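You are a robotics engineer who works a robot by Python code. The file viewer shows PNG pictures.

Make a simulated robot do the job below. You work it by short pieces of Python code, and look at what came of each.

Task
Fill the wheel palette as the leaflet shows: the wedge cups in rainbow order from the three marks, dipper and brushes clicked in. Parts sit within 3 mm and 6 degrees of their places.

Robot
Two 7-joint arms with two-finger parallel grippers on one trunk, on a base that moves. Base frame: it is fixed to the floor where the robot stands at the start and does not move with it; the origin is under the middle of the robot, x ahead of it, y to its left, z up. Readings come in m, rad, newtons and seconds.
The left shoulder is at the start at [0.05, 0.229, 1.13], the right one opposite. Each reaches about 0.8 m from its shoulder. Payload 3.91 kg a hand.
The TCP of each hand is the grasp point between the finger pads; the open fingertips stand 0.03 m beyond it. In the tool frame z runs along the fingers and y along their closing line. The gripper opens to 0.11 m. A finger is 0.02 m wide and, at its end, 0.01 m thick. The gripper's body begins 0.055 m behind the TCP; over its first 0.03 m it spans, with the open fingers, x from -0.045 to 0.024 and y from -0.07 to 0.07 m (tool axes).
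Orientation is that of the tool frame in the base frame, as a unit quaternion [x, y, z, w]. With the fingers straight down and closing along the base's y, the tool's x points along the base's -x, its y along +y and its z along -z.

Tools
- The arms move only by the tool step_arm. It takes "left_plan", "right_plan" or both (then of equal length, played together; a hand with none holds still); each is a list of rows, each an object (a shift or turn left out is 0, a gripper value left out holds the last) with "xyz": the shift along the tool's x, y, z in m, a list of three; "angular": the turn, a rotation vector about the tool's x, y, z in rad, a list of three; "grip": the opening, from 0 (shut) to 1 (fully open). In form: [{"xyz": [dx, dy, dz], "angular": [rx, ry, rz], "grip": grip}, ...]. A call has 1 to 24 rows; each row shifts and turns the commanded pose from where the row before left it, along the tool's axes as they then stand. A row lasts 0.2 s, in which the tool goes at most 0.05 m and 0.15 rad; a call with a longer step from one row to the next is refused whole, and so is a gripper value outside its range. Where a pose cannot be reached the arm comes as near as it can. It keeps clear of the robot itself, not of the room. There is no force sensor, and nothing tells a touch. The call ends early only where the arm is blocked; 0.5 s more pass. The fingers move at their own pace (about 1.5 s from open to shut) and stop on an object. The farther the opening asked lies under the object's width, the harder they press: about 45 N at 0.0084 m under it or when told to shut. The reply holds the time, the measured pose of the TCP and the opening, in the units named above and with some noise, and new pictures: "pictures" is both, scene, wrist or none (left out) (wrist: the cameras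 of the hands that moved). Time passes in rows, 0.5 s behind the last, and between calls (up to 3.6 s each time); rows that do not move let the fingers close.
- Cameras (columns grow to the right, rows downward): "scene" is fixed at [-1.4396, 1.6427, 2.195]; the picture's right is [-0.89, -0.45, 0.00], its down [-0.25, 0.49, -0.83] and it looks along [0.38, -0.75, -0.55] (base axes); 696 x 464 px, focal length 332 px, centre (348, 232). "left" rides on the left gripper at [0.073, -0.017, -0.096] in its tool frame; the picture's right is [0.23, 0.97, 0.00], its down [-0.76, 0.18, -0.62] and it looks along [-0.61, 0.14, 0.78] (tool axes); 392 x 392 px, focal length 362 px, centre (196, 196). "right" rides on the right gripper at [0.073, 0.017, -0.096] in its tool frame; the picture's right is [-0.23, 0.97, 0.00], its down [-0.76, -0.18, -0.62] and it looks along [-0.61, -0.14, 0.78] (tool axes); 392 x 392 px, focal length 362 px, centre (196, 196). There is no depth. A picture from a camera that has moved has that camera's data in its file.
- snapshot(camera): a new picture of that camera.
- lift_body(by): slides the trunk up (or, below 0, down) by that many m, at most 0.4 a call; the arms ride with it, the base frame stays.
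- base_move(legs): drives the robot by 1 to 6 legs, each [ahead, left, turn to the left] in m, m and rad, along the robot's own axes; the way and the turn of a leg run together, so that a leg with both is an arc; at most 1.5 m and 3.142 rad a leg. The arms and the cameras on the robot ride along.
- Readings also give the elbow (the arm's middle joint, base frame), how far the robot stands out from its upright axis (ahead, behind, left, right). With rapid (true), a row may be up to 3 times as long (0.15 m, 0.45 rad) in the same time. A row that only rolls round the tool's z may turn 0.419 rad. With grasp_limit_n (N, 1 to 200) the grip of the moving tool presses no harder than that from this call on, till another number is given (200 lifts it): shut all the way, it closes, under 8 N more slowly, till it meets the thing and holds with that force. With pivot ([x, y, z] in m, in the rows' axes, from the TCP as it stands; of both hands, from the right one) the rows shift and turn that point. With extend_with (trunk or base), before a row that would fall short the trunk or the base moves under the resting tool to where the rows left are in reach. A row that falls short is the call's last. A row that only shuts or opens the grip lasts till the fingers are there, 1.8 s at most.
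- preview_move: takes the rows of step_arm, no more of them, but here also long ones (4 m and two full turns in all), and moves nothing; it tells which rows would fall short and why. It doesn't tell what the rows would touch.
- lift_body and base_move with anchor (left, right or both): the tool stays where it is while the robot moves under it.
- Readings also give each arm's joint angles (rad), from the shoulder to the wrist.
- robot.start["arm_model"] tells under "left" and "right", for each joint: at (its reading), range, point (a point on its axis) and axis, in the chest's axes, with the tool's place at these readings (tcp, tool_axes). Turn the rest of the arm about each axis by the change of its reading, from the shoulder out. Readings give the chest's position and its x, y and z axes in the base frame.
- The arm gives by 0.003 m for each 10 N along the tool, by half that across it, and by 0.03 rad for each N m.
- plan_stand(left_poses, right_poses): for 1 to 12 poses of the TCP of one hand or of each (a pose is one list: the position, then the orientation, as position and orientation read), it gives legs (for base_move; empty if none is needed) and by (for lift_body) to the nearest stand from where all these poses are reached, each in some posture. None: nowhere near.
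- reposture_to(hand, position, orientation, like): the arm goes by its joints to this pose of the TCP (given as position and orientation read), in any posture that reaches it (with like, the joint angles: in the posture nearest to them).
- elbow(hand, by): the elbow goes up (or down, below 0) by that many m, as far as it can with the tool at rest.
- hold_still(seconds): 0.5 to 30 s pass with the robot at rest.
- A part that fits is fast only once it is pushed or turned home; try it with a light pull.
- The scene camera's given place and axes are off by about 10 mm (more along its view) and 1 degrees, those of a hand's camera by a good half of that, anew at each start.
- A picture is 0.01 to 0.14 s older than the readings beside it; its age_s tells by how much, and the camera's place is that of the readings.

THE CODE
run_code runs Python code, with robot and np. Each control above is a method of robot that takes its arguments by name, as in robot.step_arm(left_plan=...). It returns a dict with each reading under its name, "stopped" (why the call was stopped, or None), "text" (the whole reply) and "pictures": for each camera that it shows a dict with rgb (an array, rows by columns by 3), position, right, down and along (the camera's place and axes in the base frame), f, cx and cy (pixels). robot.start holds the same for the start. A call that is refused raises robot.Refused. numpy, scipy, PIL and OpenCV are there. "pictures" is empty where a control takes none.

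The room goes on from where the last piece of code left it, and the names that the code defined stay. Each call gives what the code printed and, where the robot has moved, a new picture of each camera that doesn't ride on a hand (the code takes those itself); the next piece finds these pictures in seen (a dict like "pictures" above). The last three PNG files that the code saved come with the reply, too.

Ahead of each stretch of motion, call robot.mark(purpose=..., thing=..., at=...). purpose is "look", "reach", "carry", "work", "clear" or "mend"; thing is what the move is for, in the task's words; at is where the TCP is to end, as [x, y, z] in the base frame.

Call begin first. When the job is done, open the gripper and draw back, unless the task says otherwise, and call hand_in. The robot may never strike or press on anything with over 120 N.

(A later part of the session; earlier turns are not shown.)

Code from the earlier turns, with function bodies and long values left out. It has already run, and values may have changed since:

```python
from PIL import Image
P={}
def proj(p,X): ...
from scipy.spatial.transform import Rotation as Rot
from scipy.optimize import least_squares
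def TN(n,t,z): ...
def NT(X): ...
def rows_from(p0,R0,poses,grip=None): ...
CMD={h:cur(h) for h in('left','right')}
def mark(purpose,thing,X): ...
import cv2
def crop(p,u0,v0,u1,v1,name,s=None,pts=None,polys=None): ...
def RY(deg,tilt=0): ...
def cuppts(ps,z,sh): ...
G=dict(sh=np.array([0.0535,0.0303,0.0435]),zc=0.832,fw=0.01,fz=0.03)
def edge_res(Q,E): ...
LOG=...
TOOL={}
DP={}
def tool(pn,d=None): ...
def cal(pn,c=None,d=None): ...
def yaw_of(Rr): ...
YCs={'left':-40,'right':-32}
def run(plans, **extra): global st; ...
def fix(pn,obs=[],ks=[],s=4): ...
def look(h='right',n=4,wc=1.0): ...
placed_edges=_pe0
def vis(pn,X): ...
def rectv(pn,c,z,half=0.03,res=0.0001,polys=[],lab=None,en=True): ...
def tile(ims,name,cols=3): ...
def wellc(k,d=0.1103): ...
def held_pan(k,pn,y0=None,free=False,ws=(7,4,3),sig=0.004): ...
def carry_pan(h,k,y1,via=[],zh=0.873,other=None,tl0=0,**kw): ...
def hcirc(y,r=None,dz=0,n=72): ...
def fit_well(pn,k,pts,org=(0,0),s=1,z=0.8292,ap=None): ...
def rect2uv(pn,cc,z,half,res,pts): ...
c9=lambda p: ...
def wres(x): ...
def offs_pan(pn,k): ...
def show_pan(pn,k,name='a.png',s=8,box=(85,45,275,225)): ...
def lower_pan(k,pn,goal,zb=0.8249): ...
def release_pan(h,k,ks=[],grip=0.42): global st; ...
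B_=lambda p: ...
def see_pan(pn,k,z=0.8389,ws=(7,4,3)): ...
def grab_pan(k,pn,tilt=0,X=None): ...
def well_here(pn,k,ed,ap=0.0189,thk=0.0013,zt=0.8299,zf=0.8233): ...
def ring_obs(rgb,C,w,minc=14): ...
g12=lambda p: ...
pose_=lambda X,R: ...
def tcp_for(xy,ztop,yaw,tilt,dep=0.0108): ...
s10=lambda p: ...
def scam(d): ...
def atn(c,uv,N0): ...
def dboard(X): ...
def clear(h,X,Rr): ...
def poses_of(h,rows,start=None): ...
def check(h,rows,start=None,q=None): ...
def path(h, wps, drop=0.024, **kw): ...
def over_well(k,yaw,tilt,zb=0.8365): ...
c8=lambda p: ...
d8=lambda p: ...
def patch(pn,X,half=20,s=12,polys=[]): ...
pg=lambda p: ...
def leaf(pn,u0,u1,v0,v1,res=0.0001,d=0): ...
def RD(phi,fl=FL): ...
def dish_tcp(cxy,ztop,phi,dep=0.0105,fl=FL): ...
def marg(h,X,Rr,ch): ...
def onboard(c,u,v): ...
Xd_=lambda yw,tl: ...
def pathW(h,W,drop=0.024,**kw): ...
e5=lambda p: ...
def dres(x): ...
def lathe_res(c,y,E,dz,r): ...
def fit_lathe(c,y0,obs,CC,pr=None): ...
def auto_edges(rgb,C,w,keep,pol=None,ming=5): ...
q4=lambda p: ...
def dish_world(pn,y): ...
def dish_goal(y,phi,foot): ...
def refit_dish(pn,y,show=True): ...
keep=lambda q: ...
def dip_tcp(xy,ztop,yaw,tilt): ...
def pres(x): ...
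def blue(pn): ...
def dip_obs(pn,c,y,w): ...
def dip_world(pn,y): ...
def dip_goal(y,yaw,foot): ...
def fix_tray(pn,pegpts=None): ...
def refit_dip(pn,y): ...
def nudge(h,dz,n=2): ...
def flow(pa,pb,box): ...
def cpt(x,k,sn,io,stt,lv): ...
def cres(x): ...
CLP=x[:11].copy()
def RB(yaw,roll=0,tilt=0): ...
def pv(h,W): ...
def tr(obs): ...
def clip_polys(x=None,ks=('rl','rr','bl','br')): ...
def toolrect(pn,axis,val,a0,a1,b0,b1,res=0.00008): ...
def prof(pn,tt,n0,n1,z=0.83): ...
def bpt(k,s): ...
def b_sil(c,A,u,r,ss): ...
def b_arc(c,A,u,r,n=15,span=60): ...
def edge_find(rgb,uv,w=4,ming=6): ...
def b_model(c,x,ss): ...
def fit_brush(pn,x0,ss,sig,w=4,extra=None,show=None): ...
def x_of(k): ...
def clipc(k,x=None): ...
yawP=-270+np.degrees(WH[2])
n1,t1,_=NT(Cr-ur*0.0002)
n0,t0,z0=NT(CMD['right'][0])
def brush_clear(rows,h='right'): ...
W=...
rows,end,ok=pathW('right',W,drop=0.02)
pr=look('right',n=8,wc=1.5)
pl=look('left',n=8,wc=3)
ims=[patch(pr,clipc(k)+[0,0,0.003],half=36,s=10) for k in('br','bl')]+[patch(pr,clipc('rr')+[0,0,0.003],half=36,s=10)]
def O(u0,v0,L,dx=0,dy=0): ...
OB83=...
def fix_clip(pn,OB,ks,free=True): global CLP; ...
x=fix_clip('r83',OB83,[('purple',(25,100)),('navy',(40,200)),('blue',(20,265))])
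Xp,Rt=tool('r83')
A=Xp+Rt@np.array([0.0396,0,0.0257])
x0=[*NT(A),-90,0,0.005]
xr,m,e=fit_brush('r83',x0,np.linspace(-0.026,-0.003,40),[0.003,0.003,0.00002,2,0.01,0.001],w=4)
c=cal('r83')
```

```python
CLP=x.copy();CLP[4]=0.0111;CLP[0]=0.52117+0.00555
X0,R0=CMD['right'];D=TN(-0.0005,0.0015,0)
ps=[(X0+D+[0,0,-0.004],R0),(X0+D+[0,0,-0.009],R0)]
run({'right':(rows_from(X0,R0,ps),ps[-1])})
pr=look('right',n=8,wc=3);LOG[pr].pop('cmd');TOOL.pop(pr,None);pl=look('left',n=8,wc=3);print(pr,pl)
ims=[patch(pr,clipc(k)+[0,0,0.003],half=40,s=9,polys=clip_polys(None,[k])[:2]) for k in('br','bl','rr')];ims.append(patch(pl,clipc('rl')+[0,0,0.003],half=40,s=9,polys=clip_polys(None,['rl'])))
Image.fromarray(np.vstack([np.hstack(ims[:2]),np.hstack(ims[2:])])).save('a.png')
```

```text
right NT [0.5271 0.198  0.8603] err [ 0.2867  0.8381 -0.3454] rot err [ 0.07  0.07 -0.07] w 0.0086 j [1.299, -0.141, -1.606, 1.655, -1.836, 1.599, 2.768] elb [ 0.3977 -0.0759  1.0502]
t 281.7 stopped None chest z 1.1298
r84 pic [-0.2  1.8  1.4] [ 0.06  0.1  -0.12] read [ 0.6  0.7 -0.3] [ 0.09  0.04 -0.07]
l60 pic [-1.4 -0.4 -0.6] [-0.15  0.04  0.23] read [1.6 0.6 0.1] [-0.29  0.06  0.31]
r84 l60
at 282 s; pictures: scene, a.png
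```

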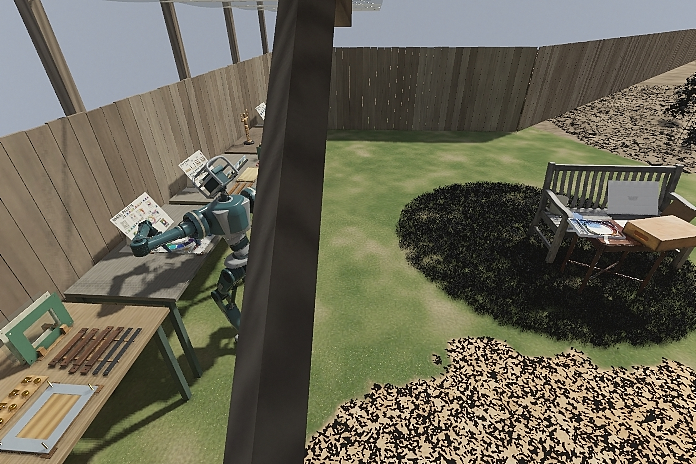

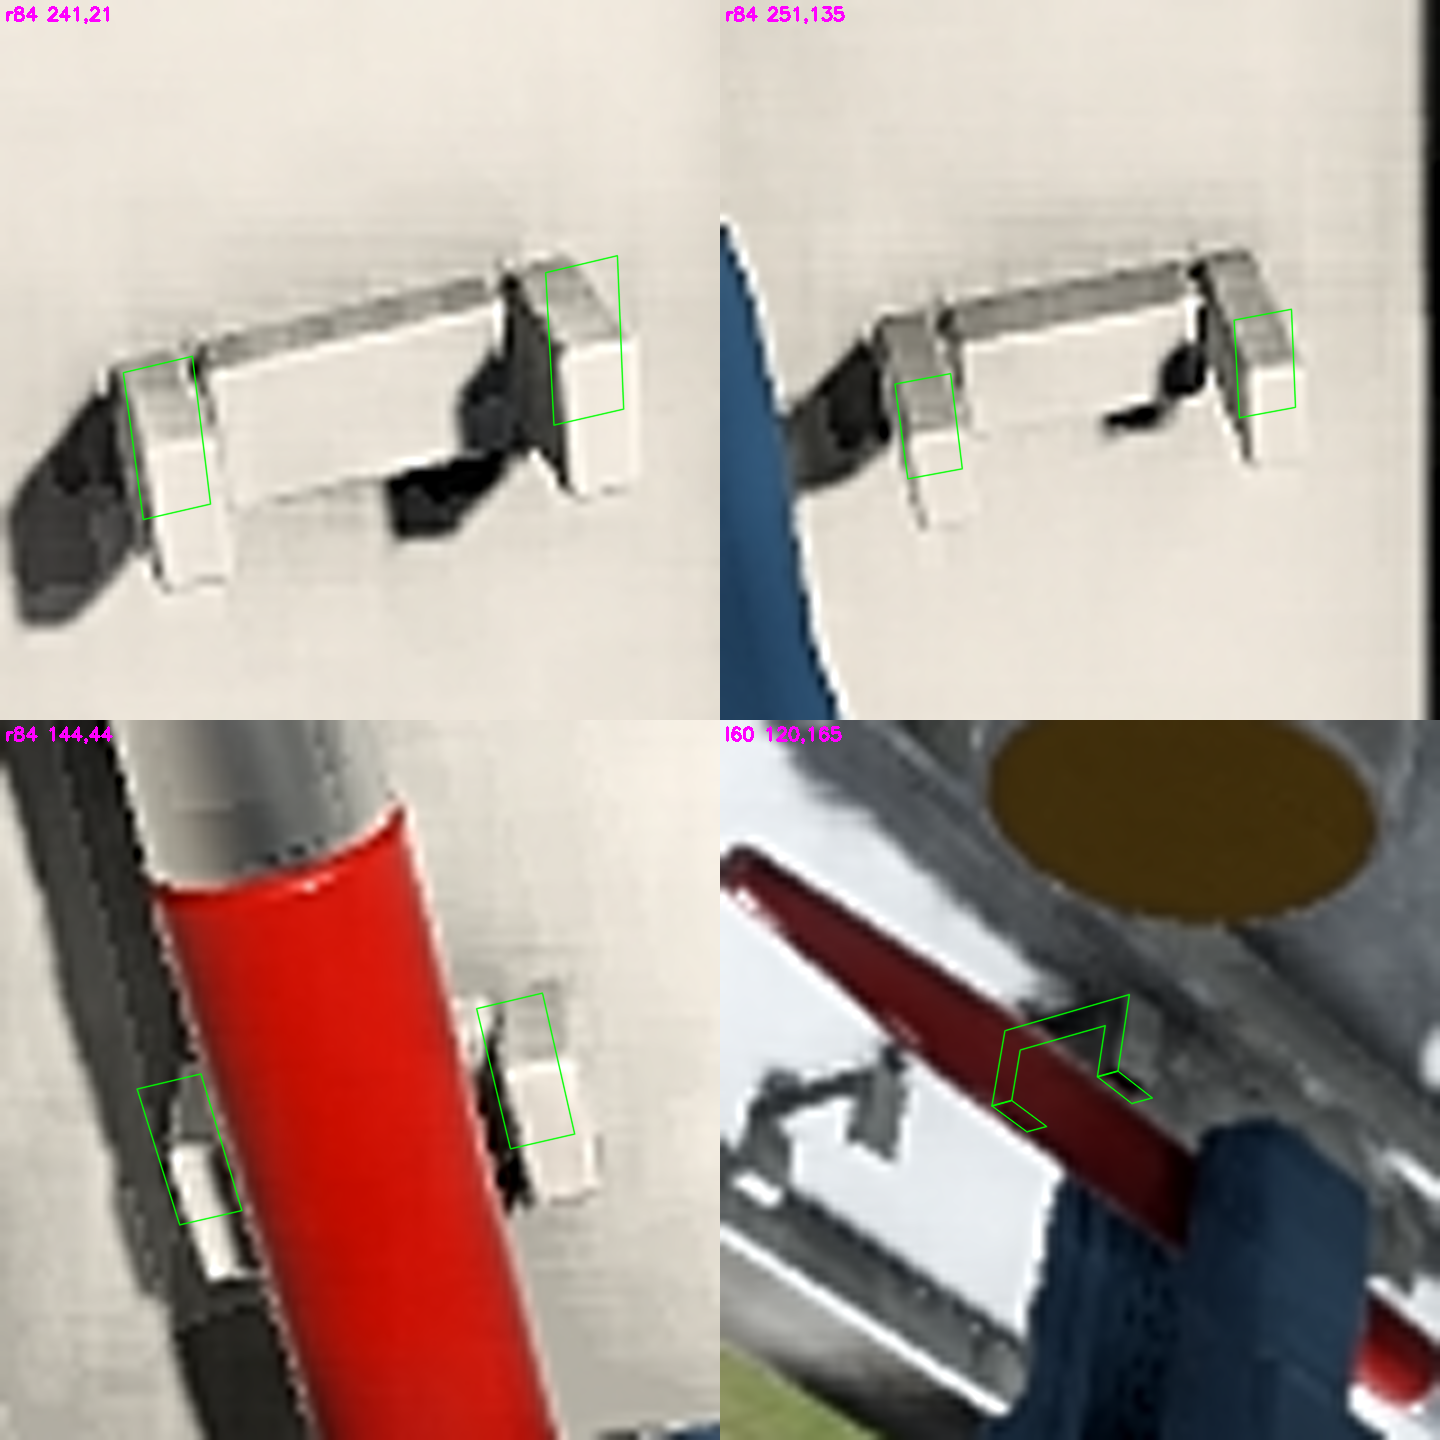

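```python
def O(u0,v0,L,dx=0,dy=0,s=9): return [(k,sn,io,s_,lv,np.array([u0+(u-dx)/s,v0+(v-dy)/s])) for k,sn,io,s_,lv,u,v in L]
OB84=O(241,21,[('br',1,1,-1,'p',143,445),('br',1,0,-1,'p',213,432),('br',1,1,1,'p',163,592),('br',1,0,1,'p',230,578),('br',1,1,-1,'f',112,368),('br',1,0,-1,'f',180,352),
 ('br',-1,0,-1,'p',563,348),('br',-1,1,-1,'p',636,333),('br',-1,0,1,'p',572,500),('br',-1,1,1,'p',640,485),('br',-1,0,-1,'f',503,272),('br',-1,1,-1,'f',570,257)])+\
 O(251,135,[('bl',1,1,-1,'p',910,437),('bl',1,0,-1,'p',965,425),('bl',1,1,1,'p',922,530),('bl',1,1,-1,'f',877,320),('bl',1,0,-1,'f',933,308),
 ('bl',-1,0,-1,'p',1247,372),('bl',-1,1,-1,'p',1303,360),('bl',-1,0,1,'p',1252,467),('bl',-1,0,-1,'f',1197,260),('bl',-1,1,-1,'f',1252,250)],dx=720)+\
 O(144,44,[('rr',-1,0,-1,'p',505,1072),('rr',-1,1,-1,'p',572,1057),('rr',-1,0,1,'p',535,1208),('rr',-1,1,1,'p',600,1193),('rr',1,1,-1,'p',172,1148),('rr',1,1,1,'p',212,1282)],dy=720)
DP['r84']=np.concatenate([TN(0.0004,-0.002,0.0005),np.zeros(3)])
x=fix_clip('r84',OB84,[('purple',(15,100)),('navy',(30,200)),('blue',(15,270))])
Xp,Rt=tool('r84');A=Xp+Rt@np.array([0.0396,0,0.0257]);x0=[*NT(A),-90,0,0.005]
xr,m,e=fit_brush('r84',x0,np.linspace(-0.026,-0.003,40),[0.003,0.003,0.00002,2,0.01,0.001],w=4)
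print('tool',NT(Xp),yaw_of(Rot.from_matrix(Rt)),'x axis',NT(Rt[:,0]),'y',NT(Rt[:,1]))
c=cal('r84');crop(c,140,20,340,200,'a.png',s=7,polys=[proj(c,p) for p in clip_polys(x)]+[np.vstack([q,q[::-1]]) for q in m])
```

```text
pose fix [ 0.44 -2.89 -0.44] [ 0.02 -0.04  0.05] rms px 0.32 [('purple', 12), ('navy', 18), ('blue', 12)] 0.23
[526.62 491.98 220.68 170.82  10.94  13.07   2.63   5.81 832.62 826.52 823.36]
r84 A [0.5274 0.1561 0.835 ] yaw -89.91 pitch 0.00 dia 9.82 n [40, 40, 15] rms px 0.60
   in tool: A [39.55 -0.26 25.7 ] u [ 1.     -0.0012 -0.0015]
tool [0.5271 0.1956 0.8607] 90.01926633989244 x axis [ 0.0003 -1.     -0.0015] y [-1.     -0.0003  0.0009]
at 282 s; pictures: a.png
```

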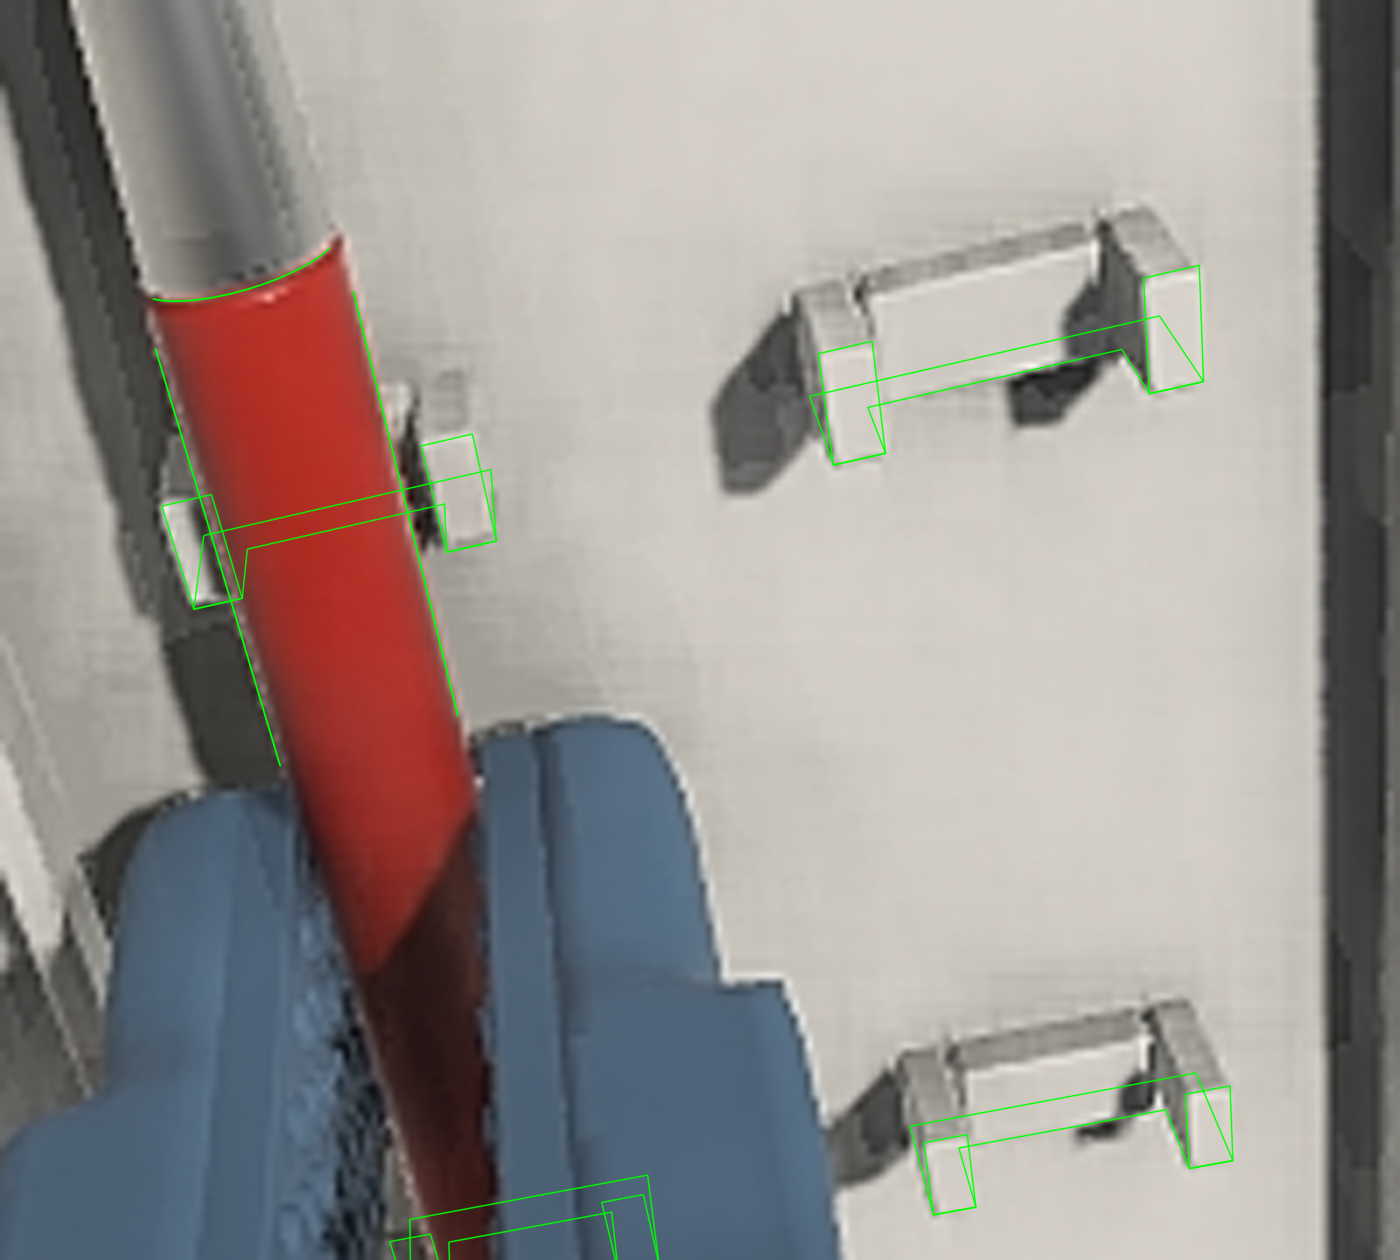

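```python
CLP=x.copy()
X0,R0=CMD['right'];D=TN(-0.0006,0.0003,0)
mark('work','red brush',TN(0.5267,0.196,0.857))
ps=[(X0+D+[0,0,-0.0015],R0),(X0+D+[0,0,-0.004],R0),(X0+D+[0,0,-0.0065],R0),(X0+D+[0,0,-0.009],R0)]
run({'right':(rows_from(X0,R0,ps),ps[-1])})
pr=look('right',n=8,wc=3);LOG[pr].pop('cmd');TOOL.pop(pr,None);pl=look('left',n=8,wc=3);print(pr,pl)
DP[pr]=DP['r84'].copy()
ims=[patch(pr,clipc(k)+[0,0,0.003],half=40,s=9,polys=clip_polys(None,[k])[:2]) for k in('br','bl','rr')];ims.append(patch(pl,clipc('rl')+[0,0,0.003],half=40,s=9,polys=clip_polys(None,['rl'])))
Image.fromarray(np.vstack([np.hstack(ims[:2]),np.hstack(ims[2:])])).save('a.png')
```

```text
right NT [0.527  0.1965 0.8566] err [ 1.456  -0.6066  4.9546] rot err [ 0.1  -0.09 -0.07] w 0.0086 j [1.293, -0.141, -1.611, 1.656, -1.845, 1.593, 2.77] elb [ 0.3993 -0.0743  1.0452]
t 282.7 stopped None chest z 1.1302
r85 pic [-0.4  0.6  7.6] [ 0.03 -0.14 -0.2 ] read [ 1.1 -1.1  5. ] [ 0.05 -0.12 -0.07]
l61 pic [-1.3 -0.5 -0.3] [-0.21 -0.03  0.19] read [1.3 0.5 0.2] [-0.29  0.06  0.31]
r85 l61
at 283 s; pictures: scene, a.png
```

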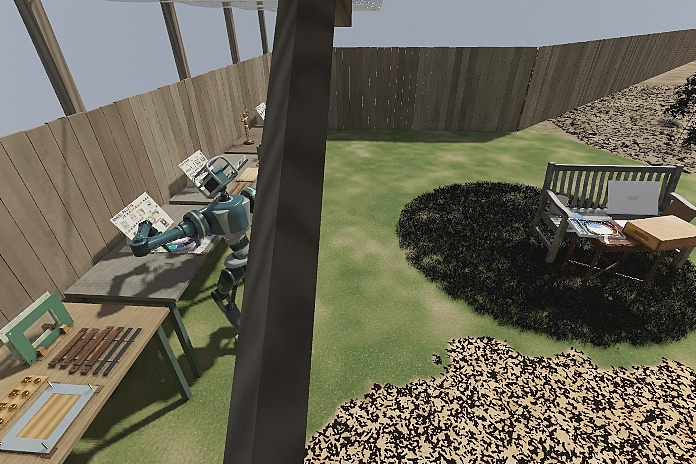

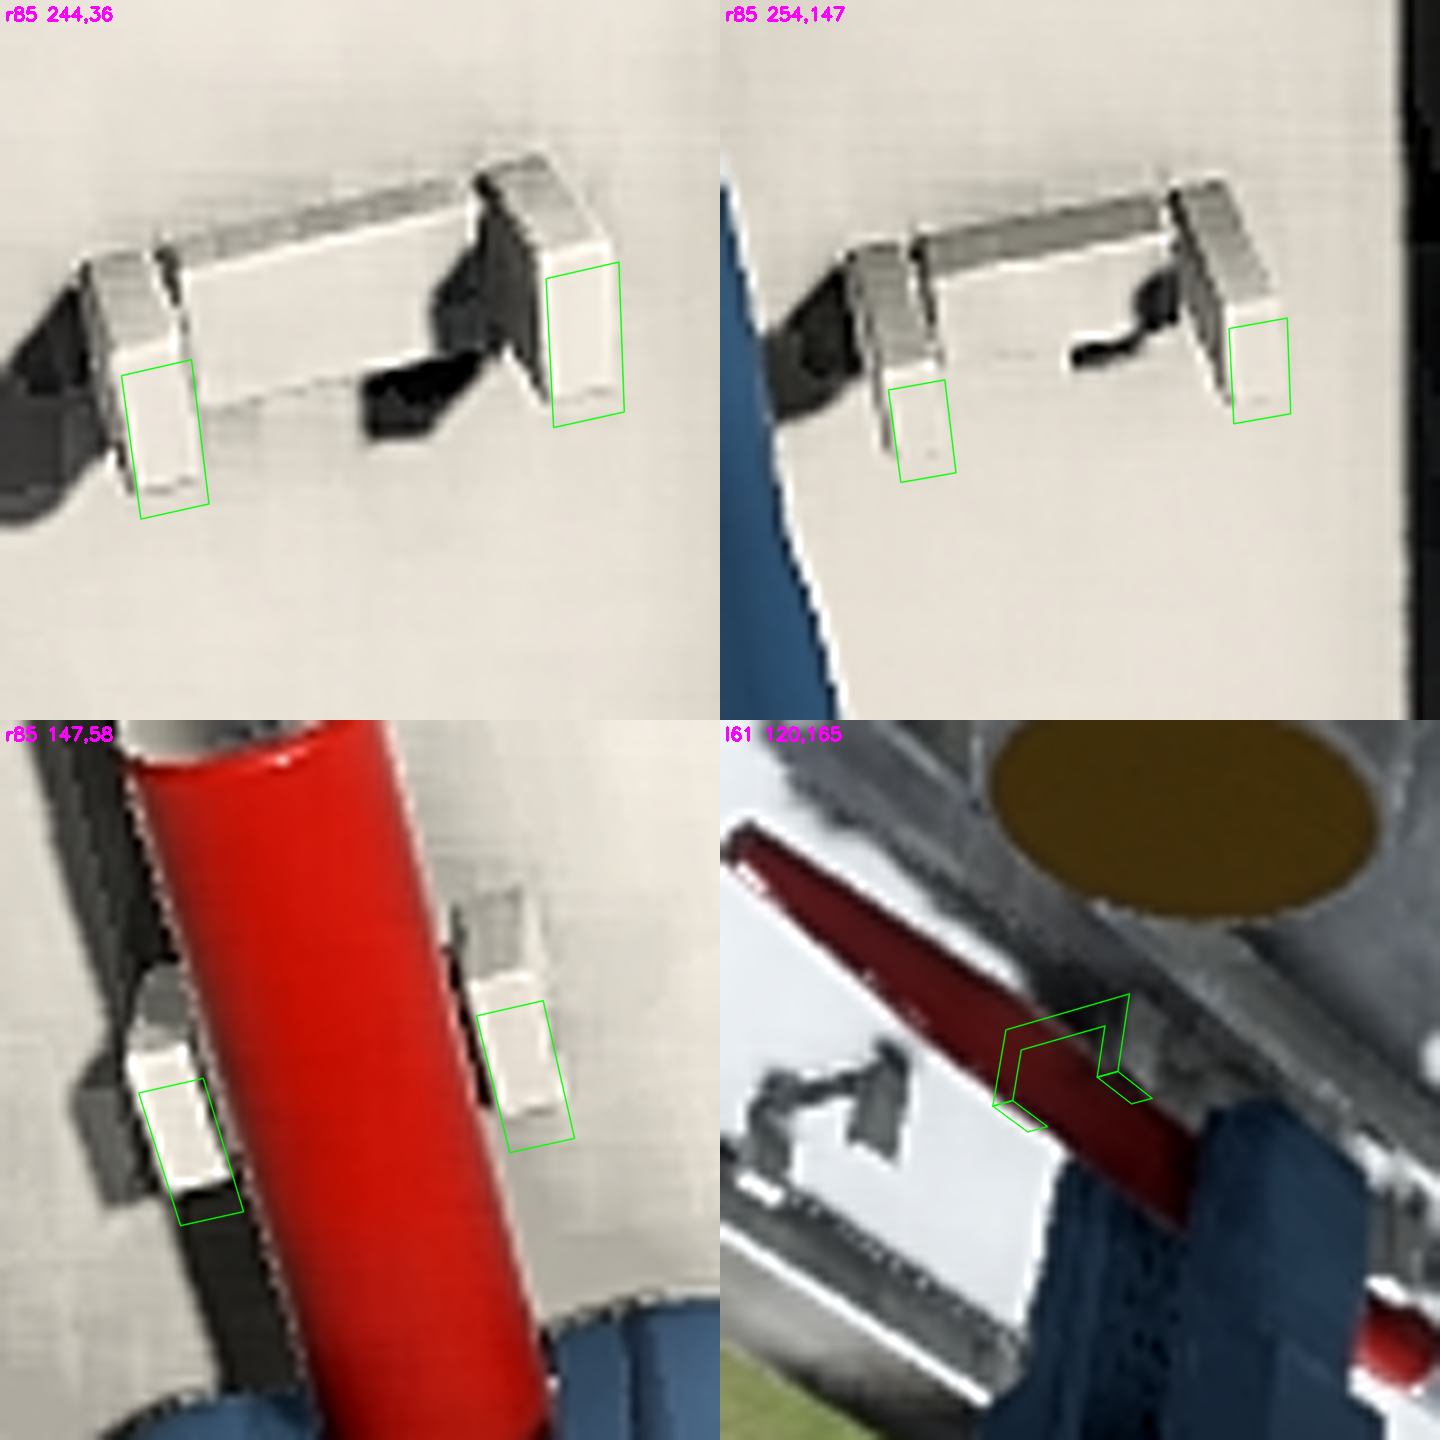

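```python
OB85=O(244,36,[('br',1,1,-1,'p',112,353),('br',1,0,-1,'p',182,338),('br',1,1,1,'p',133,495),('br',1,0,1,'p',200,480),('br',1,1,-1,'f',85,265),('br',1,0,-1,'f',155,248),
 ('br',-1,0,-1,'p',540,253),('br',-1,1,-1,'p',612,238),('br',-1,0,1,'p',547,405),('br',-1,1,1,'p',617,390),('br',-1,0,-1,'f',478,175),('br',-1,1,-1,'f',545,157)])+\
 O(254,147,[('bl',1,1,-1,'p',882,372),('bl',1,0,-1,'p',937,360),('bl',1,1,1,'p',893,462),('bl',1,1,-1,'f',848,255),('bl',1,0,-1,'f',905,243),
 ('bl',-1,0,-1,'p',1222,308),('bl',-1,1,-1,'p',1278,296),('bl',-1,0,1,'p',1228,405),('bl',-1,0,-1,'f',1172,193),('bl',-1,1,-1,'f',1225,182)],dx=720)+\
 O(147,58,[('rr',-1,0,-1,'p',468,985),('rr',-1,1,-1,'p',533,968),('rr',-1,0,1,'p',497,1120),('rr',-1,1,1,'p',562,1105),('rr',1,1,-1,'p',128,1057),('rr',1,0,-1,'p',190,1042),('rr',1,1,1,'p',168,1192),('rr',1,0,1,'p',230,1178)],dy=720)
x=fix_clip('r85',OB85,[('purple',(15,100)),('navy',(30,200)),('blue',(12,275))],free=False)
Xp,Rt=tool('r85');A=Xp+Rt@np.array([0.0396,0,0.0257]);x0=[*NT(A),-90,0,0.005]
xr,m,e=fit_brush('r85',x0,np.linspace(-0.026,-0.003,40),[0.003,0.003,0.00002,2,0.01,0.001],w=4)
print('tool',NT(Xp),yaw_of(Rot.from_matrix(Rt)))
print('brush in hand',flow('r84','r85',(165,50,185,70)),'clip',flow('r84','r85',(250,40,315,95)))
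print('left view: handle end',flow('l60','l61',(115,172,135,192)),'ref',flow('l60','l61',(225,150,290,215)))
```

```text
pose fix [ 0.23 -1.97  0.14] [ 0.01 -0.07  0.12] rms px 0.41 [('purple', 12), ('navy', 18), ('blue', 12)] 0.24
[526.62 491.98 220.68 170.82  10.94  13.07   2.63   5.81 832.62 826.52 823.36]
r85 A [0.5268 0.1558 0.8324] yaw -89.94 pitch 0.00 dia 9.88 n [40, 40, 15] rms px 0.75
   in tool: A [39.55 -0.24 25.7 ] u [ 1.     -0.0002 -0.0005]
tool [0.5265 0.1954 0.8581] 90.05348260725034
brush in hand [-0.03  0.03] clip [-0.1   3.91]
left view: handle end [ 0.58 -2.22] ref [ 0.05 -0.26]
at 283 s; pictures: none, as the robot has not moved
```

```python
pr=nudge('right',0.0100,n=3);pl=look('left',n=8,wc=3);print(pr,pl)
print('brush in hand',flow('r85',pr,(165,50,185,70)),'clip',flow('r85',pr,(250,40,315,95)))
print('left view: handle end',flow('l61',pl,(115,170,135,190)),'ref',flow('l61',pl,(225,150,290,215)))
ims=[patch(p,clipc('rr')+[0,0,0.003],half=40,s=9) for p in('r85',pr)]+[patch(p,clipc('rl')+[0,0,0.003],half=45,s=8) for p in('l61',pl)]
Image.fromarray(np.vstack([np.hstack(ims[:2]),np.hstack(ims[2:])])).save('a.png')
```

```text
right NT [0.5264 0.1971 0.861 ] err [ 0.656  -0.3066 -0.6454] rot err [0.07 0.07 0.02] w 0.0086 j [1.299, -0.141, -1.604, 1.662, -1.836, 1.6, 2.775] elb [ 0.4012 -0.0737  1.0453]
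t 283.7 stopped None chest z 1.13
r86 pic [0.6 0.9 0.6] [ 0.12  0.07 -0.12] read [ 0.5 -0.5 -0.6] [0.09 0.04 0.02]
l62 pic [-1.  -0.3 -0.1] [-0.22  0.01  0.2 ] read [1.5 0.7 0.4] [-0.29  0.06  0.31]
r86 l62
brush in hand [ 0.13 -0.03] clip [-2.85 -3.96]
left view: handle end [-1.73  2.27] ref [-0.39  0.25]
at 284 s; pictures: scene, a.png
```

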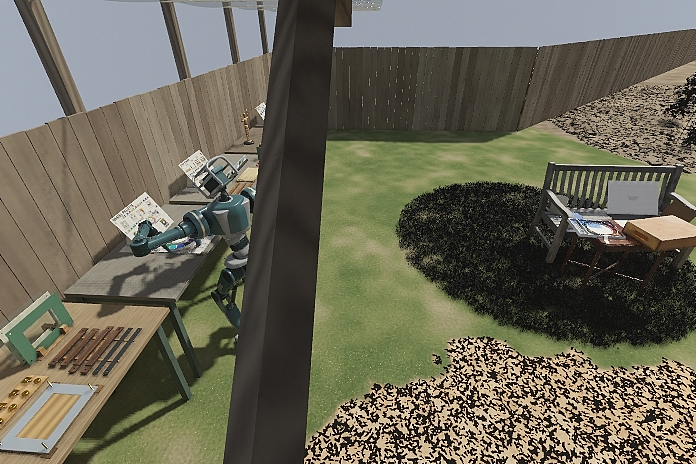

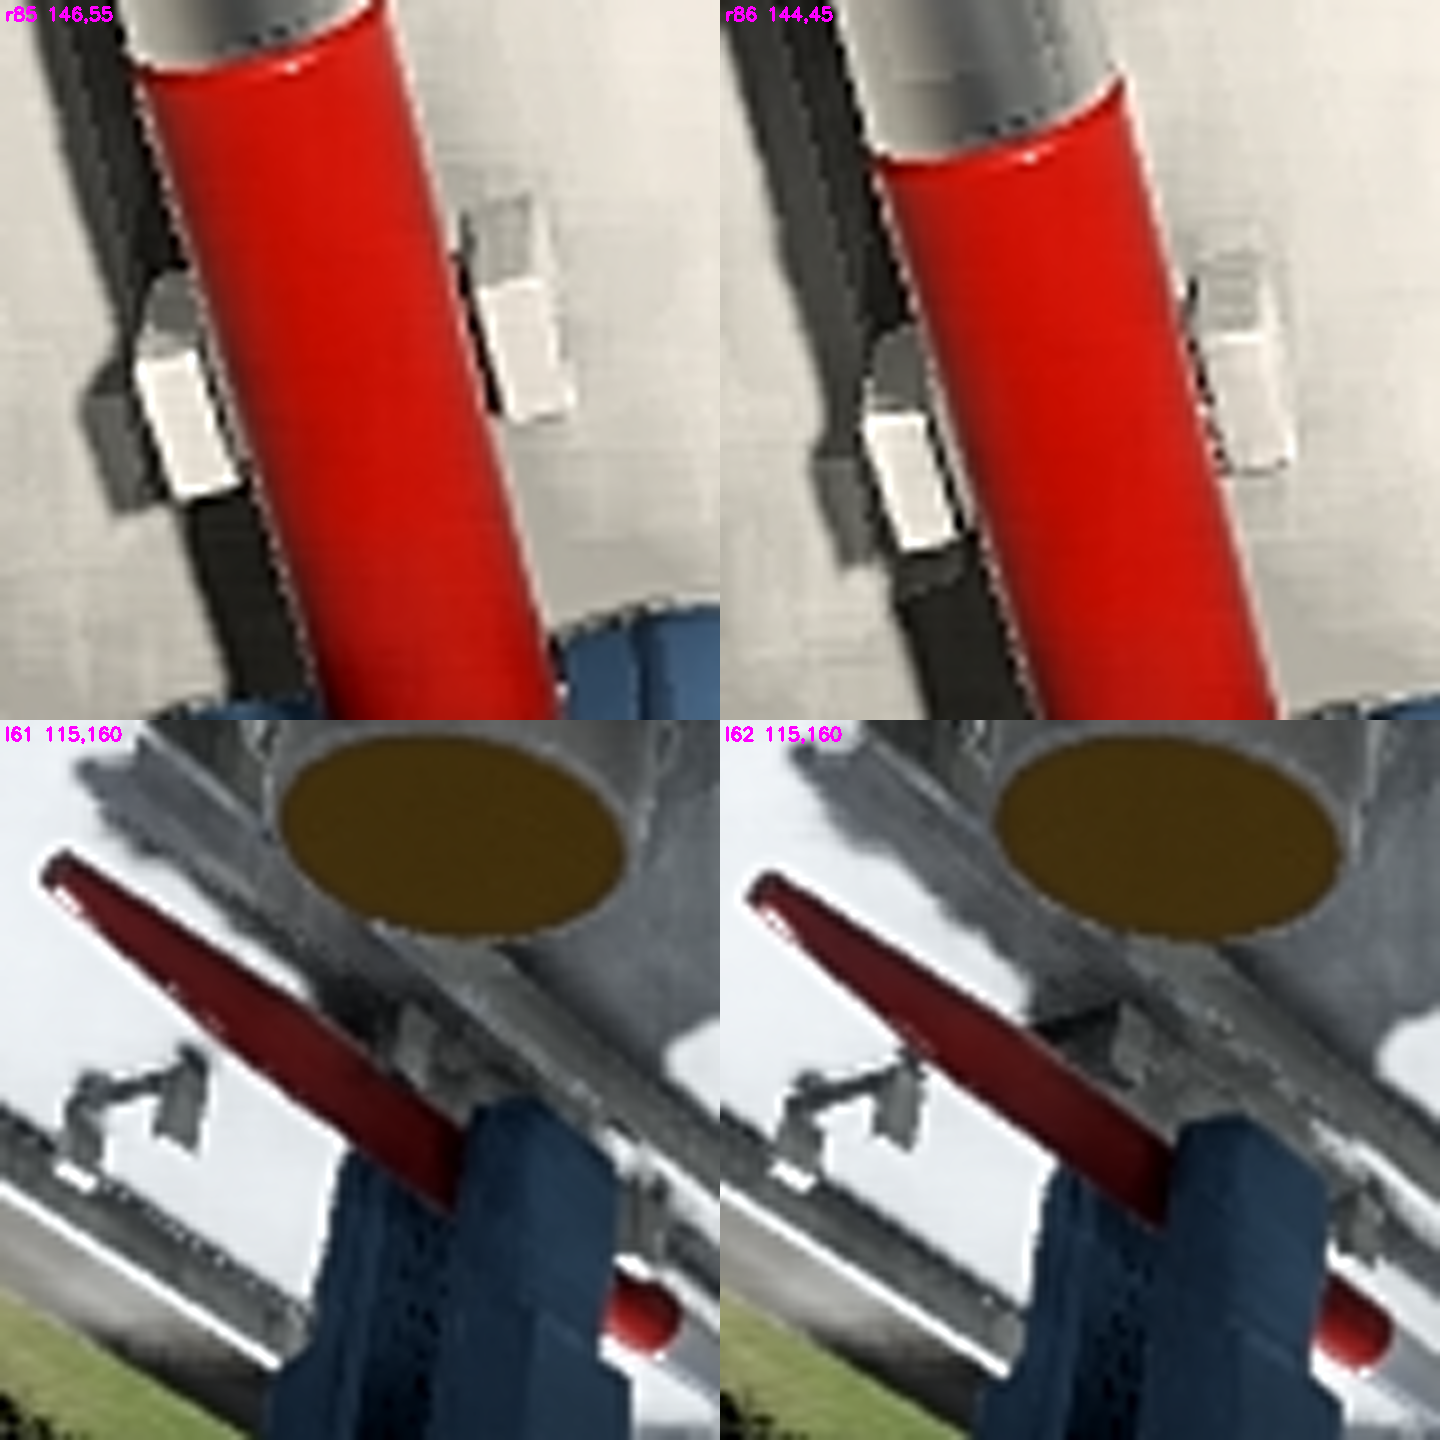

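```python
for pn in ['l58','l59','l60','l61','l62']:
    DP.pop(pn,None);fix(pn,ks=[('cyan',(330*4,135*4)),('blue',(265*4,168*4)),('navy',(248*4,203*4)),('purple',(255*4,230*4)),('green',(385*4,130*4))])
for pn in ['l53','l54','l55','l56','l57']:print(pn,NT(tool(pn)[0]),NT(LOG[pn]['read'][0]),NT(LOG[pn]['cmd'][0]) if 'cmd' in LOG[pn] else '')
def brush_outline(c,A,u,r):
    ss=np.array([-0.1145,-0.0805,0,0.027,0.035,0.0555]);rr=np.array([0.5,1,1,0.75,0.9,0.05])*r
    l,r_=b_sil(c,A,u,rr,ss);return [proj(c,np.vstack([l,r_[::-1]])),proj(c,np.vstack([b_arc(c,A,u,r,span=85),b_arc(c,A,u,r,span=85)[::-1]]))]
ims=[]
for pl_,pr_ in [('l59','r83'),('l61','r85')]:
    Xp,Rt=tool(pr_);A=Xp+Rt@np.array([0.03955,-0.0001,0.0257]);c=cal(pl_)
    crop(c,110,165,250,275,'t.png',s=11,polys=brush_outline(c,A,Rt[:,0],0.005)+[proj(c,p) for p in clip_polys(None,['bl'])]);Image.open('t.png').save('a.png' if pl_=='l59' else 'b.png')
```

```text
pose fix [-0.56 -0.79 -0.02] [-0.08 -0.01 -0.01] res px [] edges [('cyan', 24), ('blue', 24), ('navy', 24), ('purple', 24), ('green', 12)] 0.38
pose fix [-0.46 -0.9  -0.64] [-0.11 -0.02  0.02] res px [] edges [('cyan', 24), ('blue', 24), ('navy', 24), ('purple', 24), ('green', 12)] 0.42
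pose fix [-0.59 -0.92 -0.69] [-0.11 -0.01  0.01] res px [] edges [('cyan', 24), ('blue', 24), ('navy', 24), ('purple', 24), ('green', 12)] 0.4
pose fix [-0.79 -1.01 -0.73] [-0.09 -0.03  0.01] res px [] edges [('cyan', 24), ('blue', 24), ('navy', 24), ('purple', 24), ('green', 12)] 0.4
pose fix [-0.41 -0.94 -0.83] [-0.11  0.01  0.04] res px [] edges [('cyan', 24), ('blue', 24), ('navy', 24), ('purple', 24), ('green', 12)] 0.41
l53 [0.5068 0.0548 0.9029] [0.5073 0.0525 0.9028] [0.5082 0.0538 0.9033]
l54 [0.5083 0.0551 0.8796] [0.5085 0.0526 0.8815] 
l55 [0.5083 0.0551 0.8793] [0.5084 0.0526 0.8815] 
l56 [0.5082 0.0551 0.8795] [0.5084 0.0526 0.8815] 
l57 [0.5082 0.0553 0.8796] [0.5082 0.053  0.882 ]
at 284 s; pictures: a.png, t.png, b.png
```

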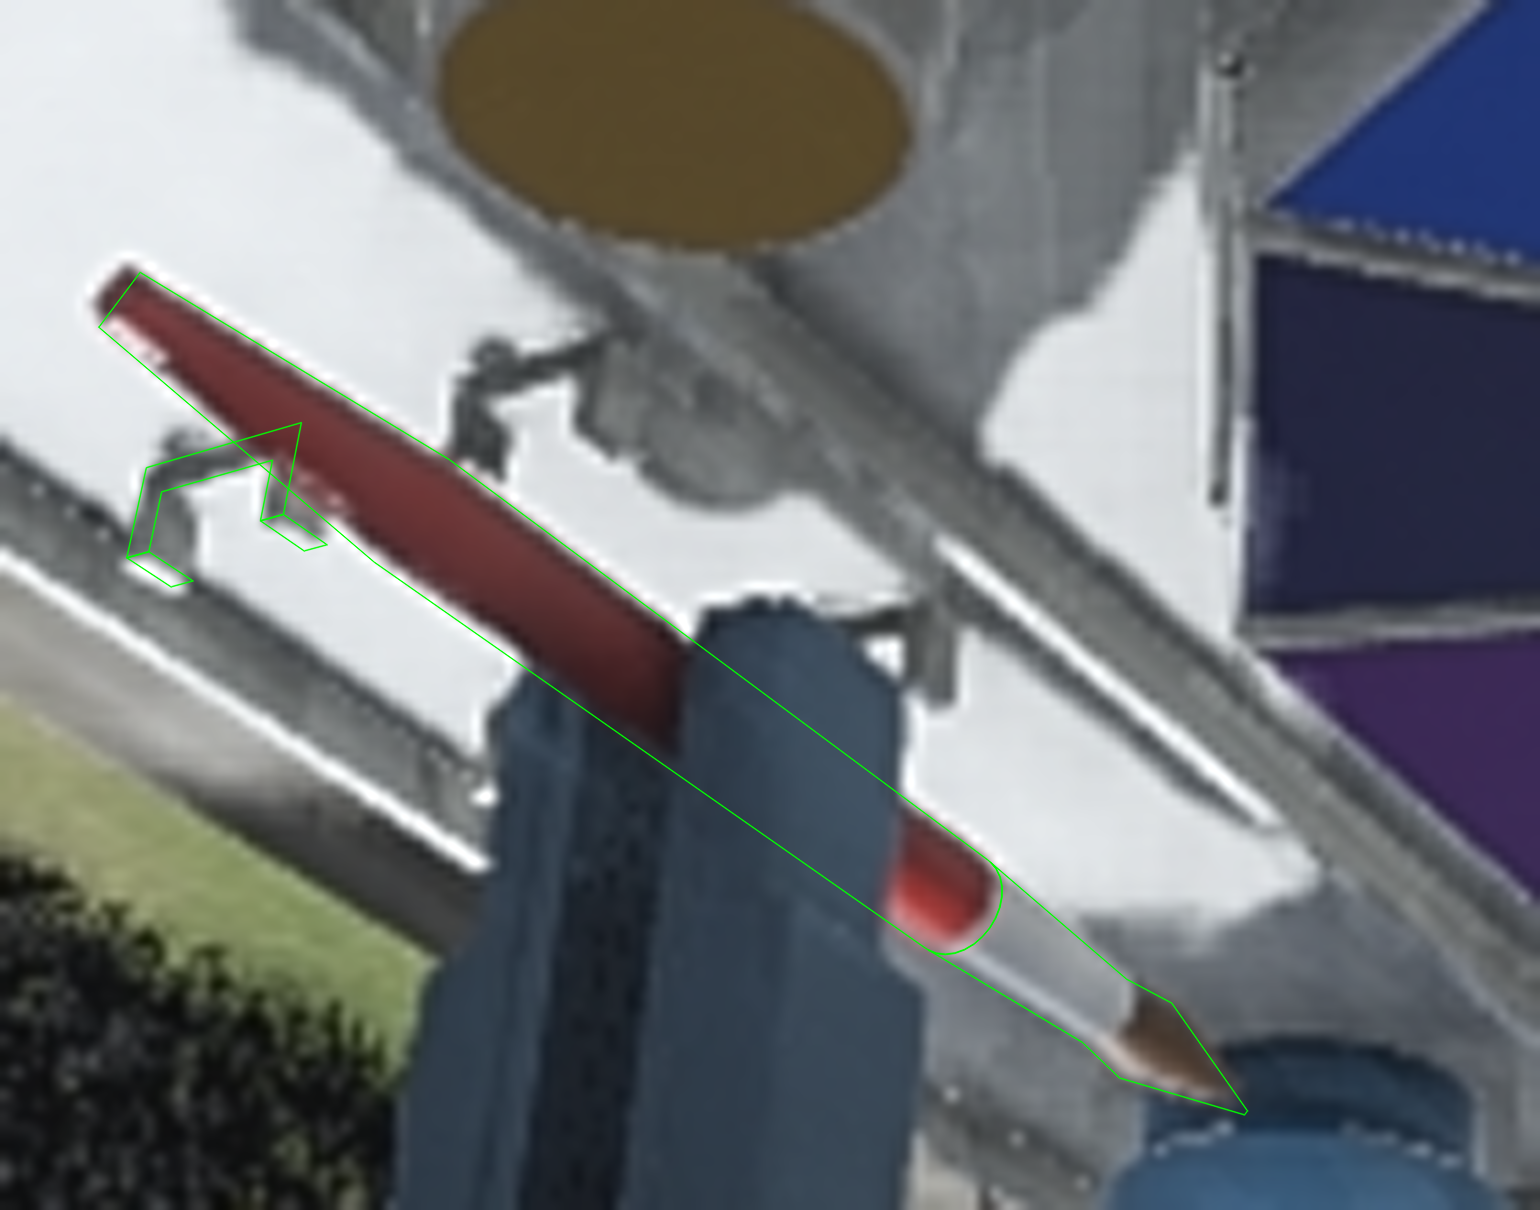

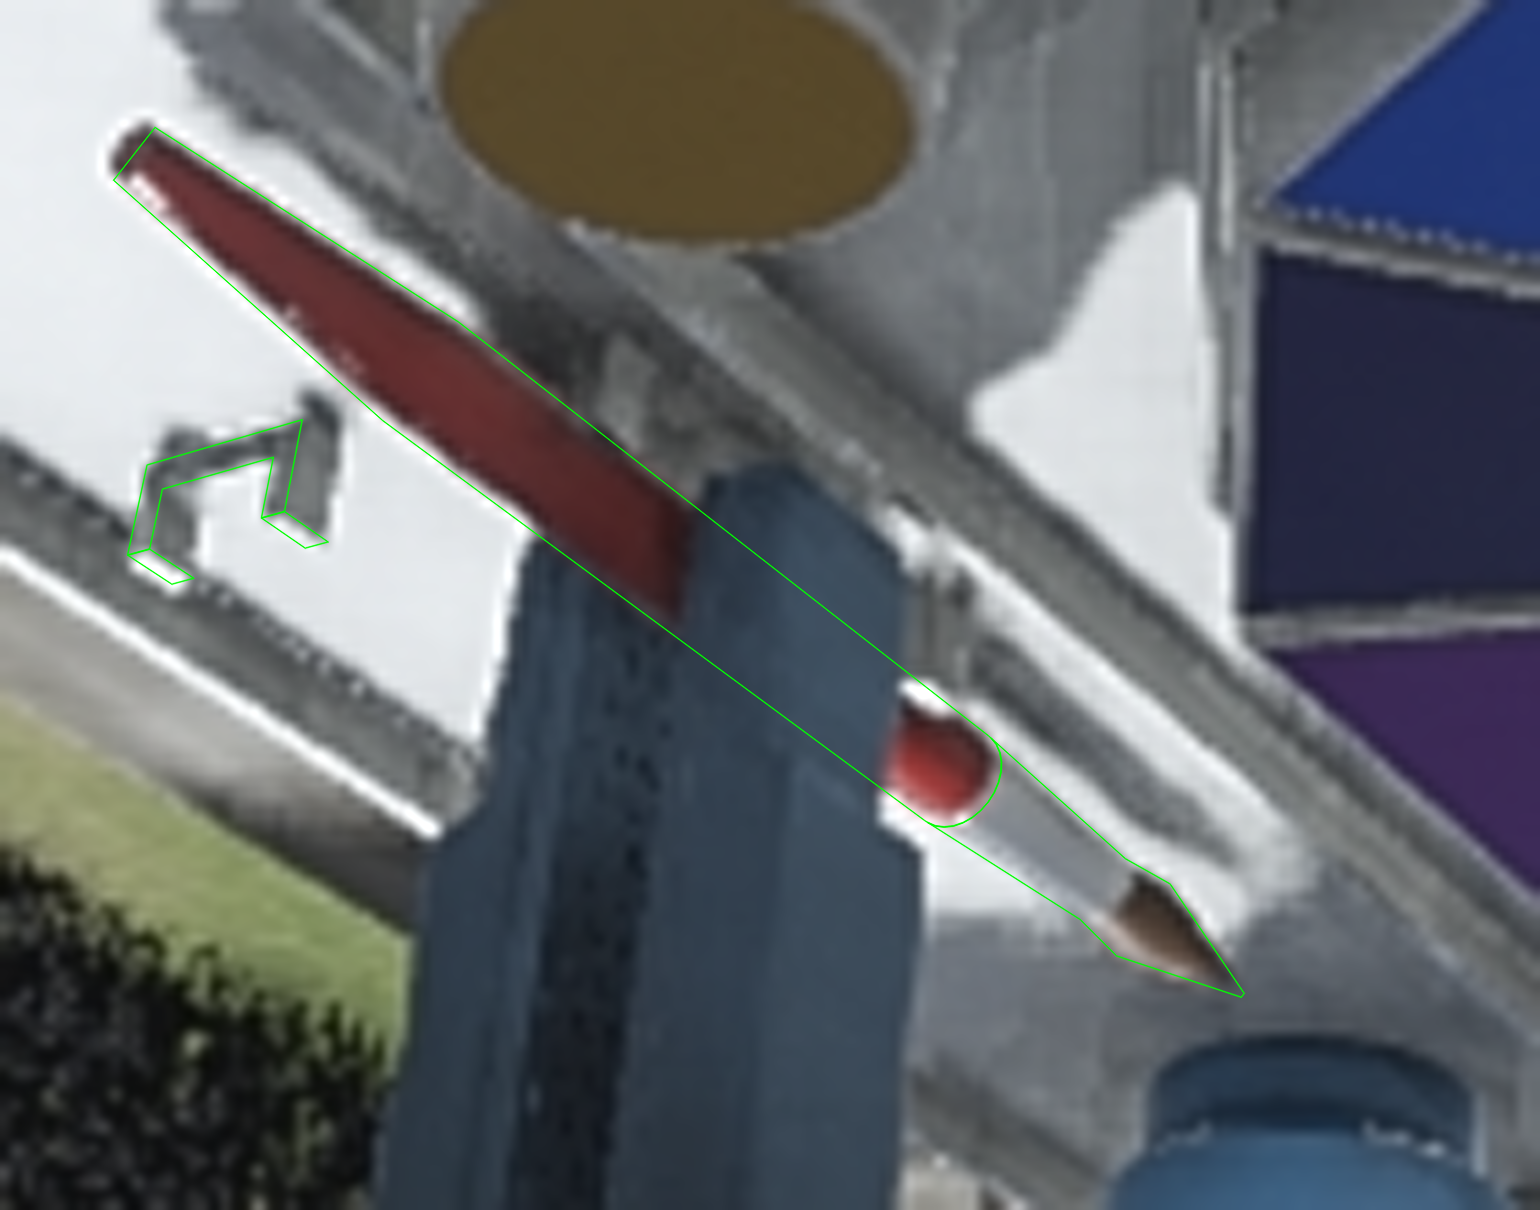

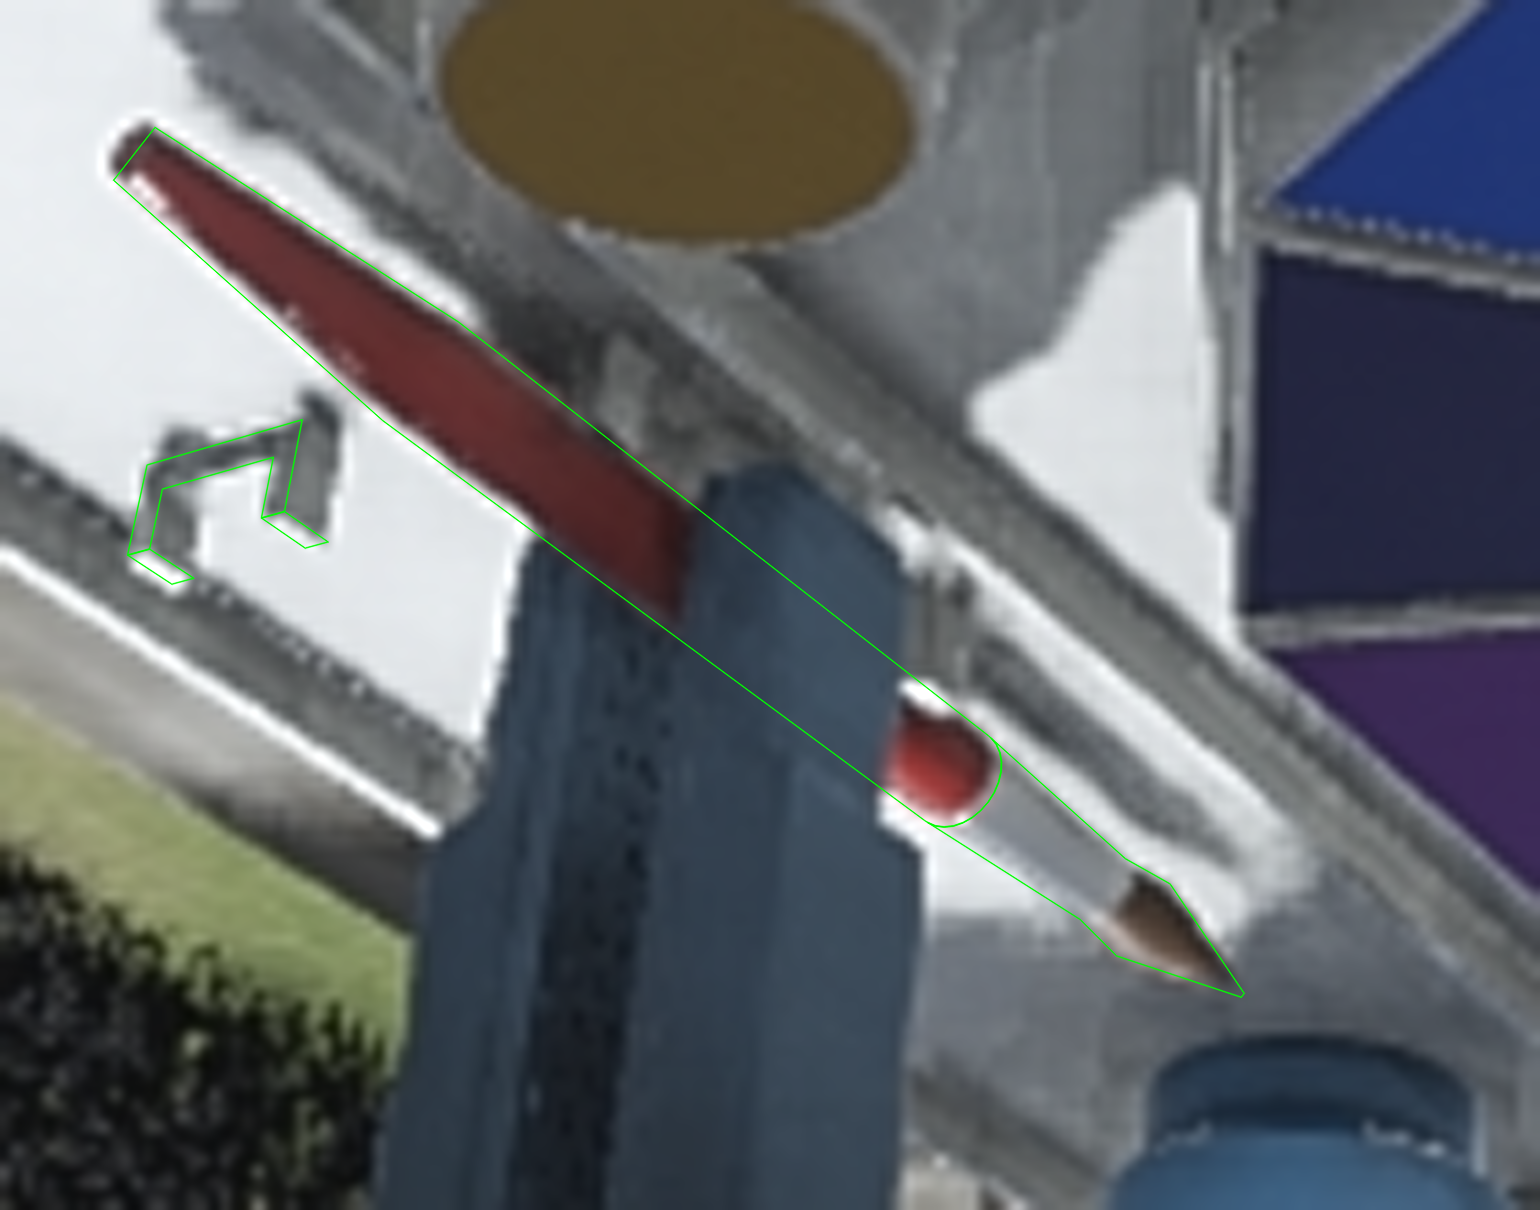

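```python
def track(OB,pa,pb,guess=None,half=8,skip=('rr',)):
    a=P[pa]['rgb'].astype(np.float32).mean(2);b=P[pb]['rgb'].astype(np.float32).mean(2);out=[]
    for o in OB:
        if o[0] in skip:continue
        u,v=np.round(o[5]).astype(int);T=a[v-half:v+half,u-half:u+half];S=b[max(v-half-12,0):v+half+12,u-half-12:u+half+12]
        r=cv2.matchTemplate(S,T,cv2.TM_CCOEFF_NORMED);j,i=np.unravel_index(r.argmax(),r.shape)
        W=np.array([[1,0,u-half-12+i],[0,1,max(v-half-12,0)+j]],np.float32)
        try:cc,W=cv2.findTransformECC(T.copy(),b,W,cv2.MOTION_TRANSLATION,(3,100,1e-6),None,1)
        except Exception:continue
        if cc>0.85:out.append((*o[:5],o[5]+W[:,2]-[u-half,v-half]))
    return out
def reg(pn,OB,pa,ks,r=0.005,zt=0.0260,**kw):
    ob=track(OB,pa,pn,**kw);DP.setdefault(pn,DP[pa].copy());fix_clip(pn,ob,ks,free=False)
    Xp,Rt=tool(pn);A=Xp+Rt@np.array([0.0396,0,zt]);x,m,e=fit_brush(pn,[*NT(A),-90,0,r],np.linspace(-0.026,-0.003,40),[0.003,0.003,0.00002,2,0.01,0.001],w=4)
    print('tool',NT(Xp),round(yaw_of(Rot.from_matrix(Rt)),2),'cmd',NT(CMD['right'][0]),len(ob));return x
KS=[('purple',(15,100)),('navy',(30,200)),('blue',(12,275))]
x=reg('r86',OB85,'r85',KS)
x=reg('r84',OB85,'r85',KS)
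```

```text
pose fix [-0.34 -2.06 -0.97] [ 0.07 -0.12  0.06] rms px 0.4 [('purple', 12), ('navy', 18), ('blue', 12)] 0.25
[526.62 491.98 220.68 170.82  10.94  13.07   2.63   5.81 832.62 826.52 823.36]
r86 A [0.5263 0.1563 0.8346] yaw -90.16 pitch 0.00 dia 9.83 n [40, 40, 15] rms px 0.65
   in tool: A [39.44 -0.17 26.  ] u [ 1.      0.0043 -0.0023]
tool [0.5261 0.1957 0.8606] 90.08 cmd [0.5259 0.1976 0.8616] 20
pose fix [ 0.46 -3.08 -0.47] [ 0.08 -0.04  0.1 ] rms px 0.32 [('purple', 12), ('navy', 18), ('blue', 12)] 0.26
[526.62 491.98 220.68 170.82  10.94  13.07   2.63   5.81 832.62 826.52 823.36]
r84 A [0.5275 0.1561 0.8346] yaw -89.84 pitch 0.00 dia 9.83 n [40, 40, 15] rms px 0.61
   in tool: A [39.45 -0.29 26.  ] u [ 1.     -0.0015 -0.0024]
tool [0.5271 0.1955 0.8607] 90.08 cmd [0.5259 0.1976 0.8616] 20
at 284 s; pictures: none, as the robot has not moved
```

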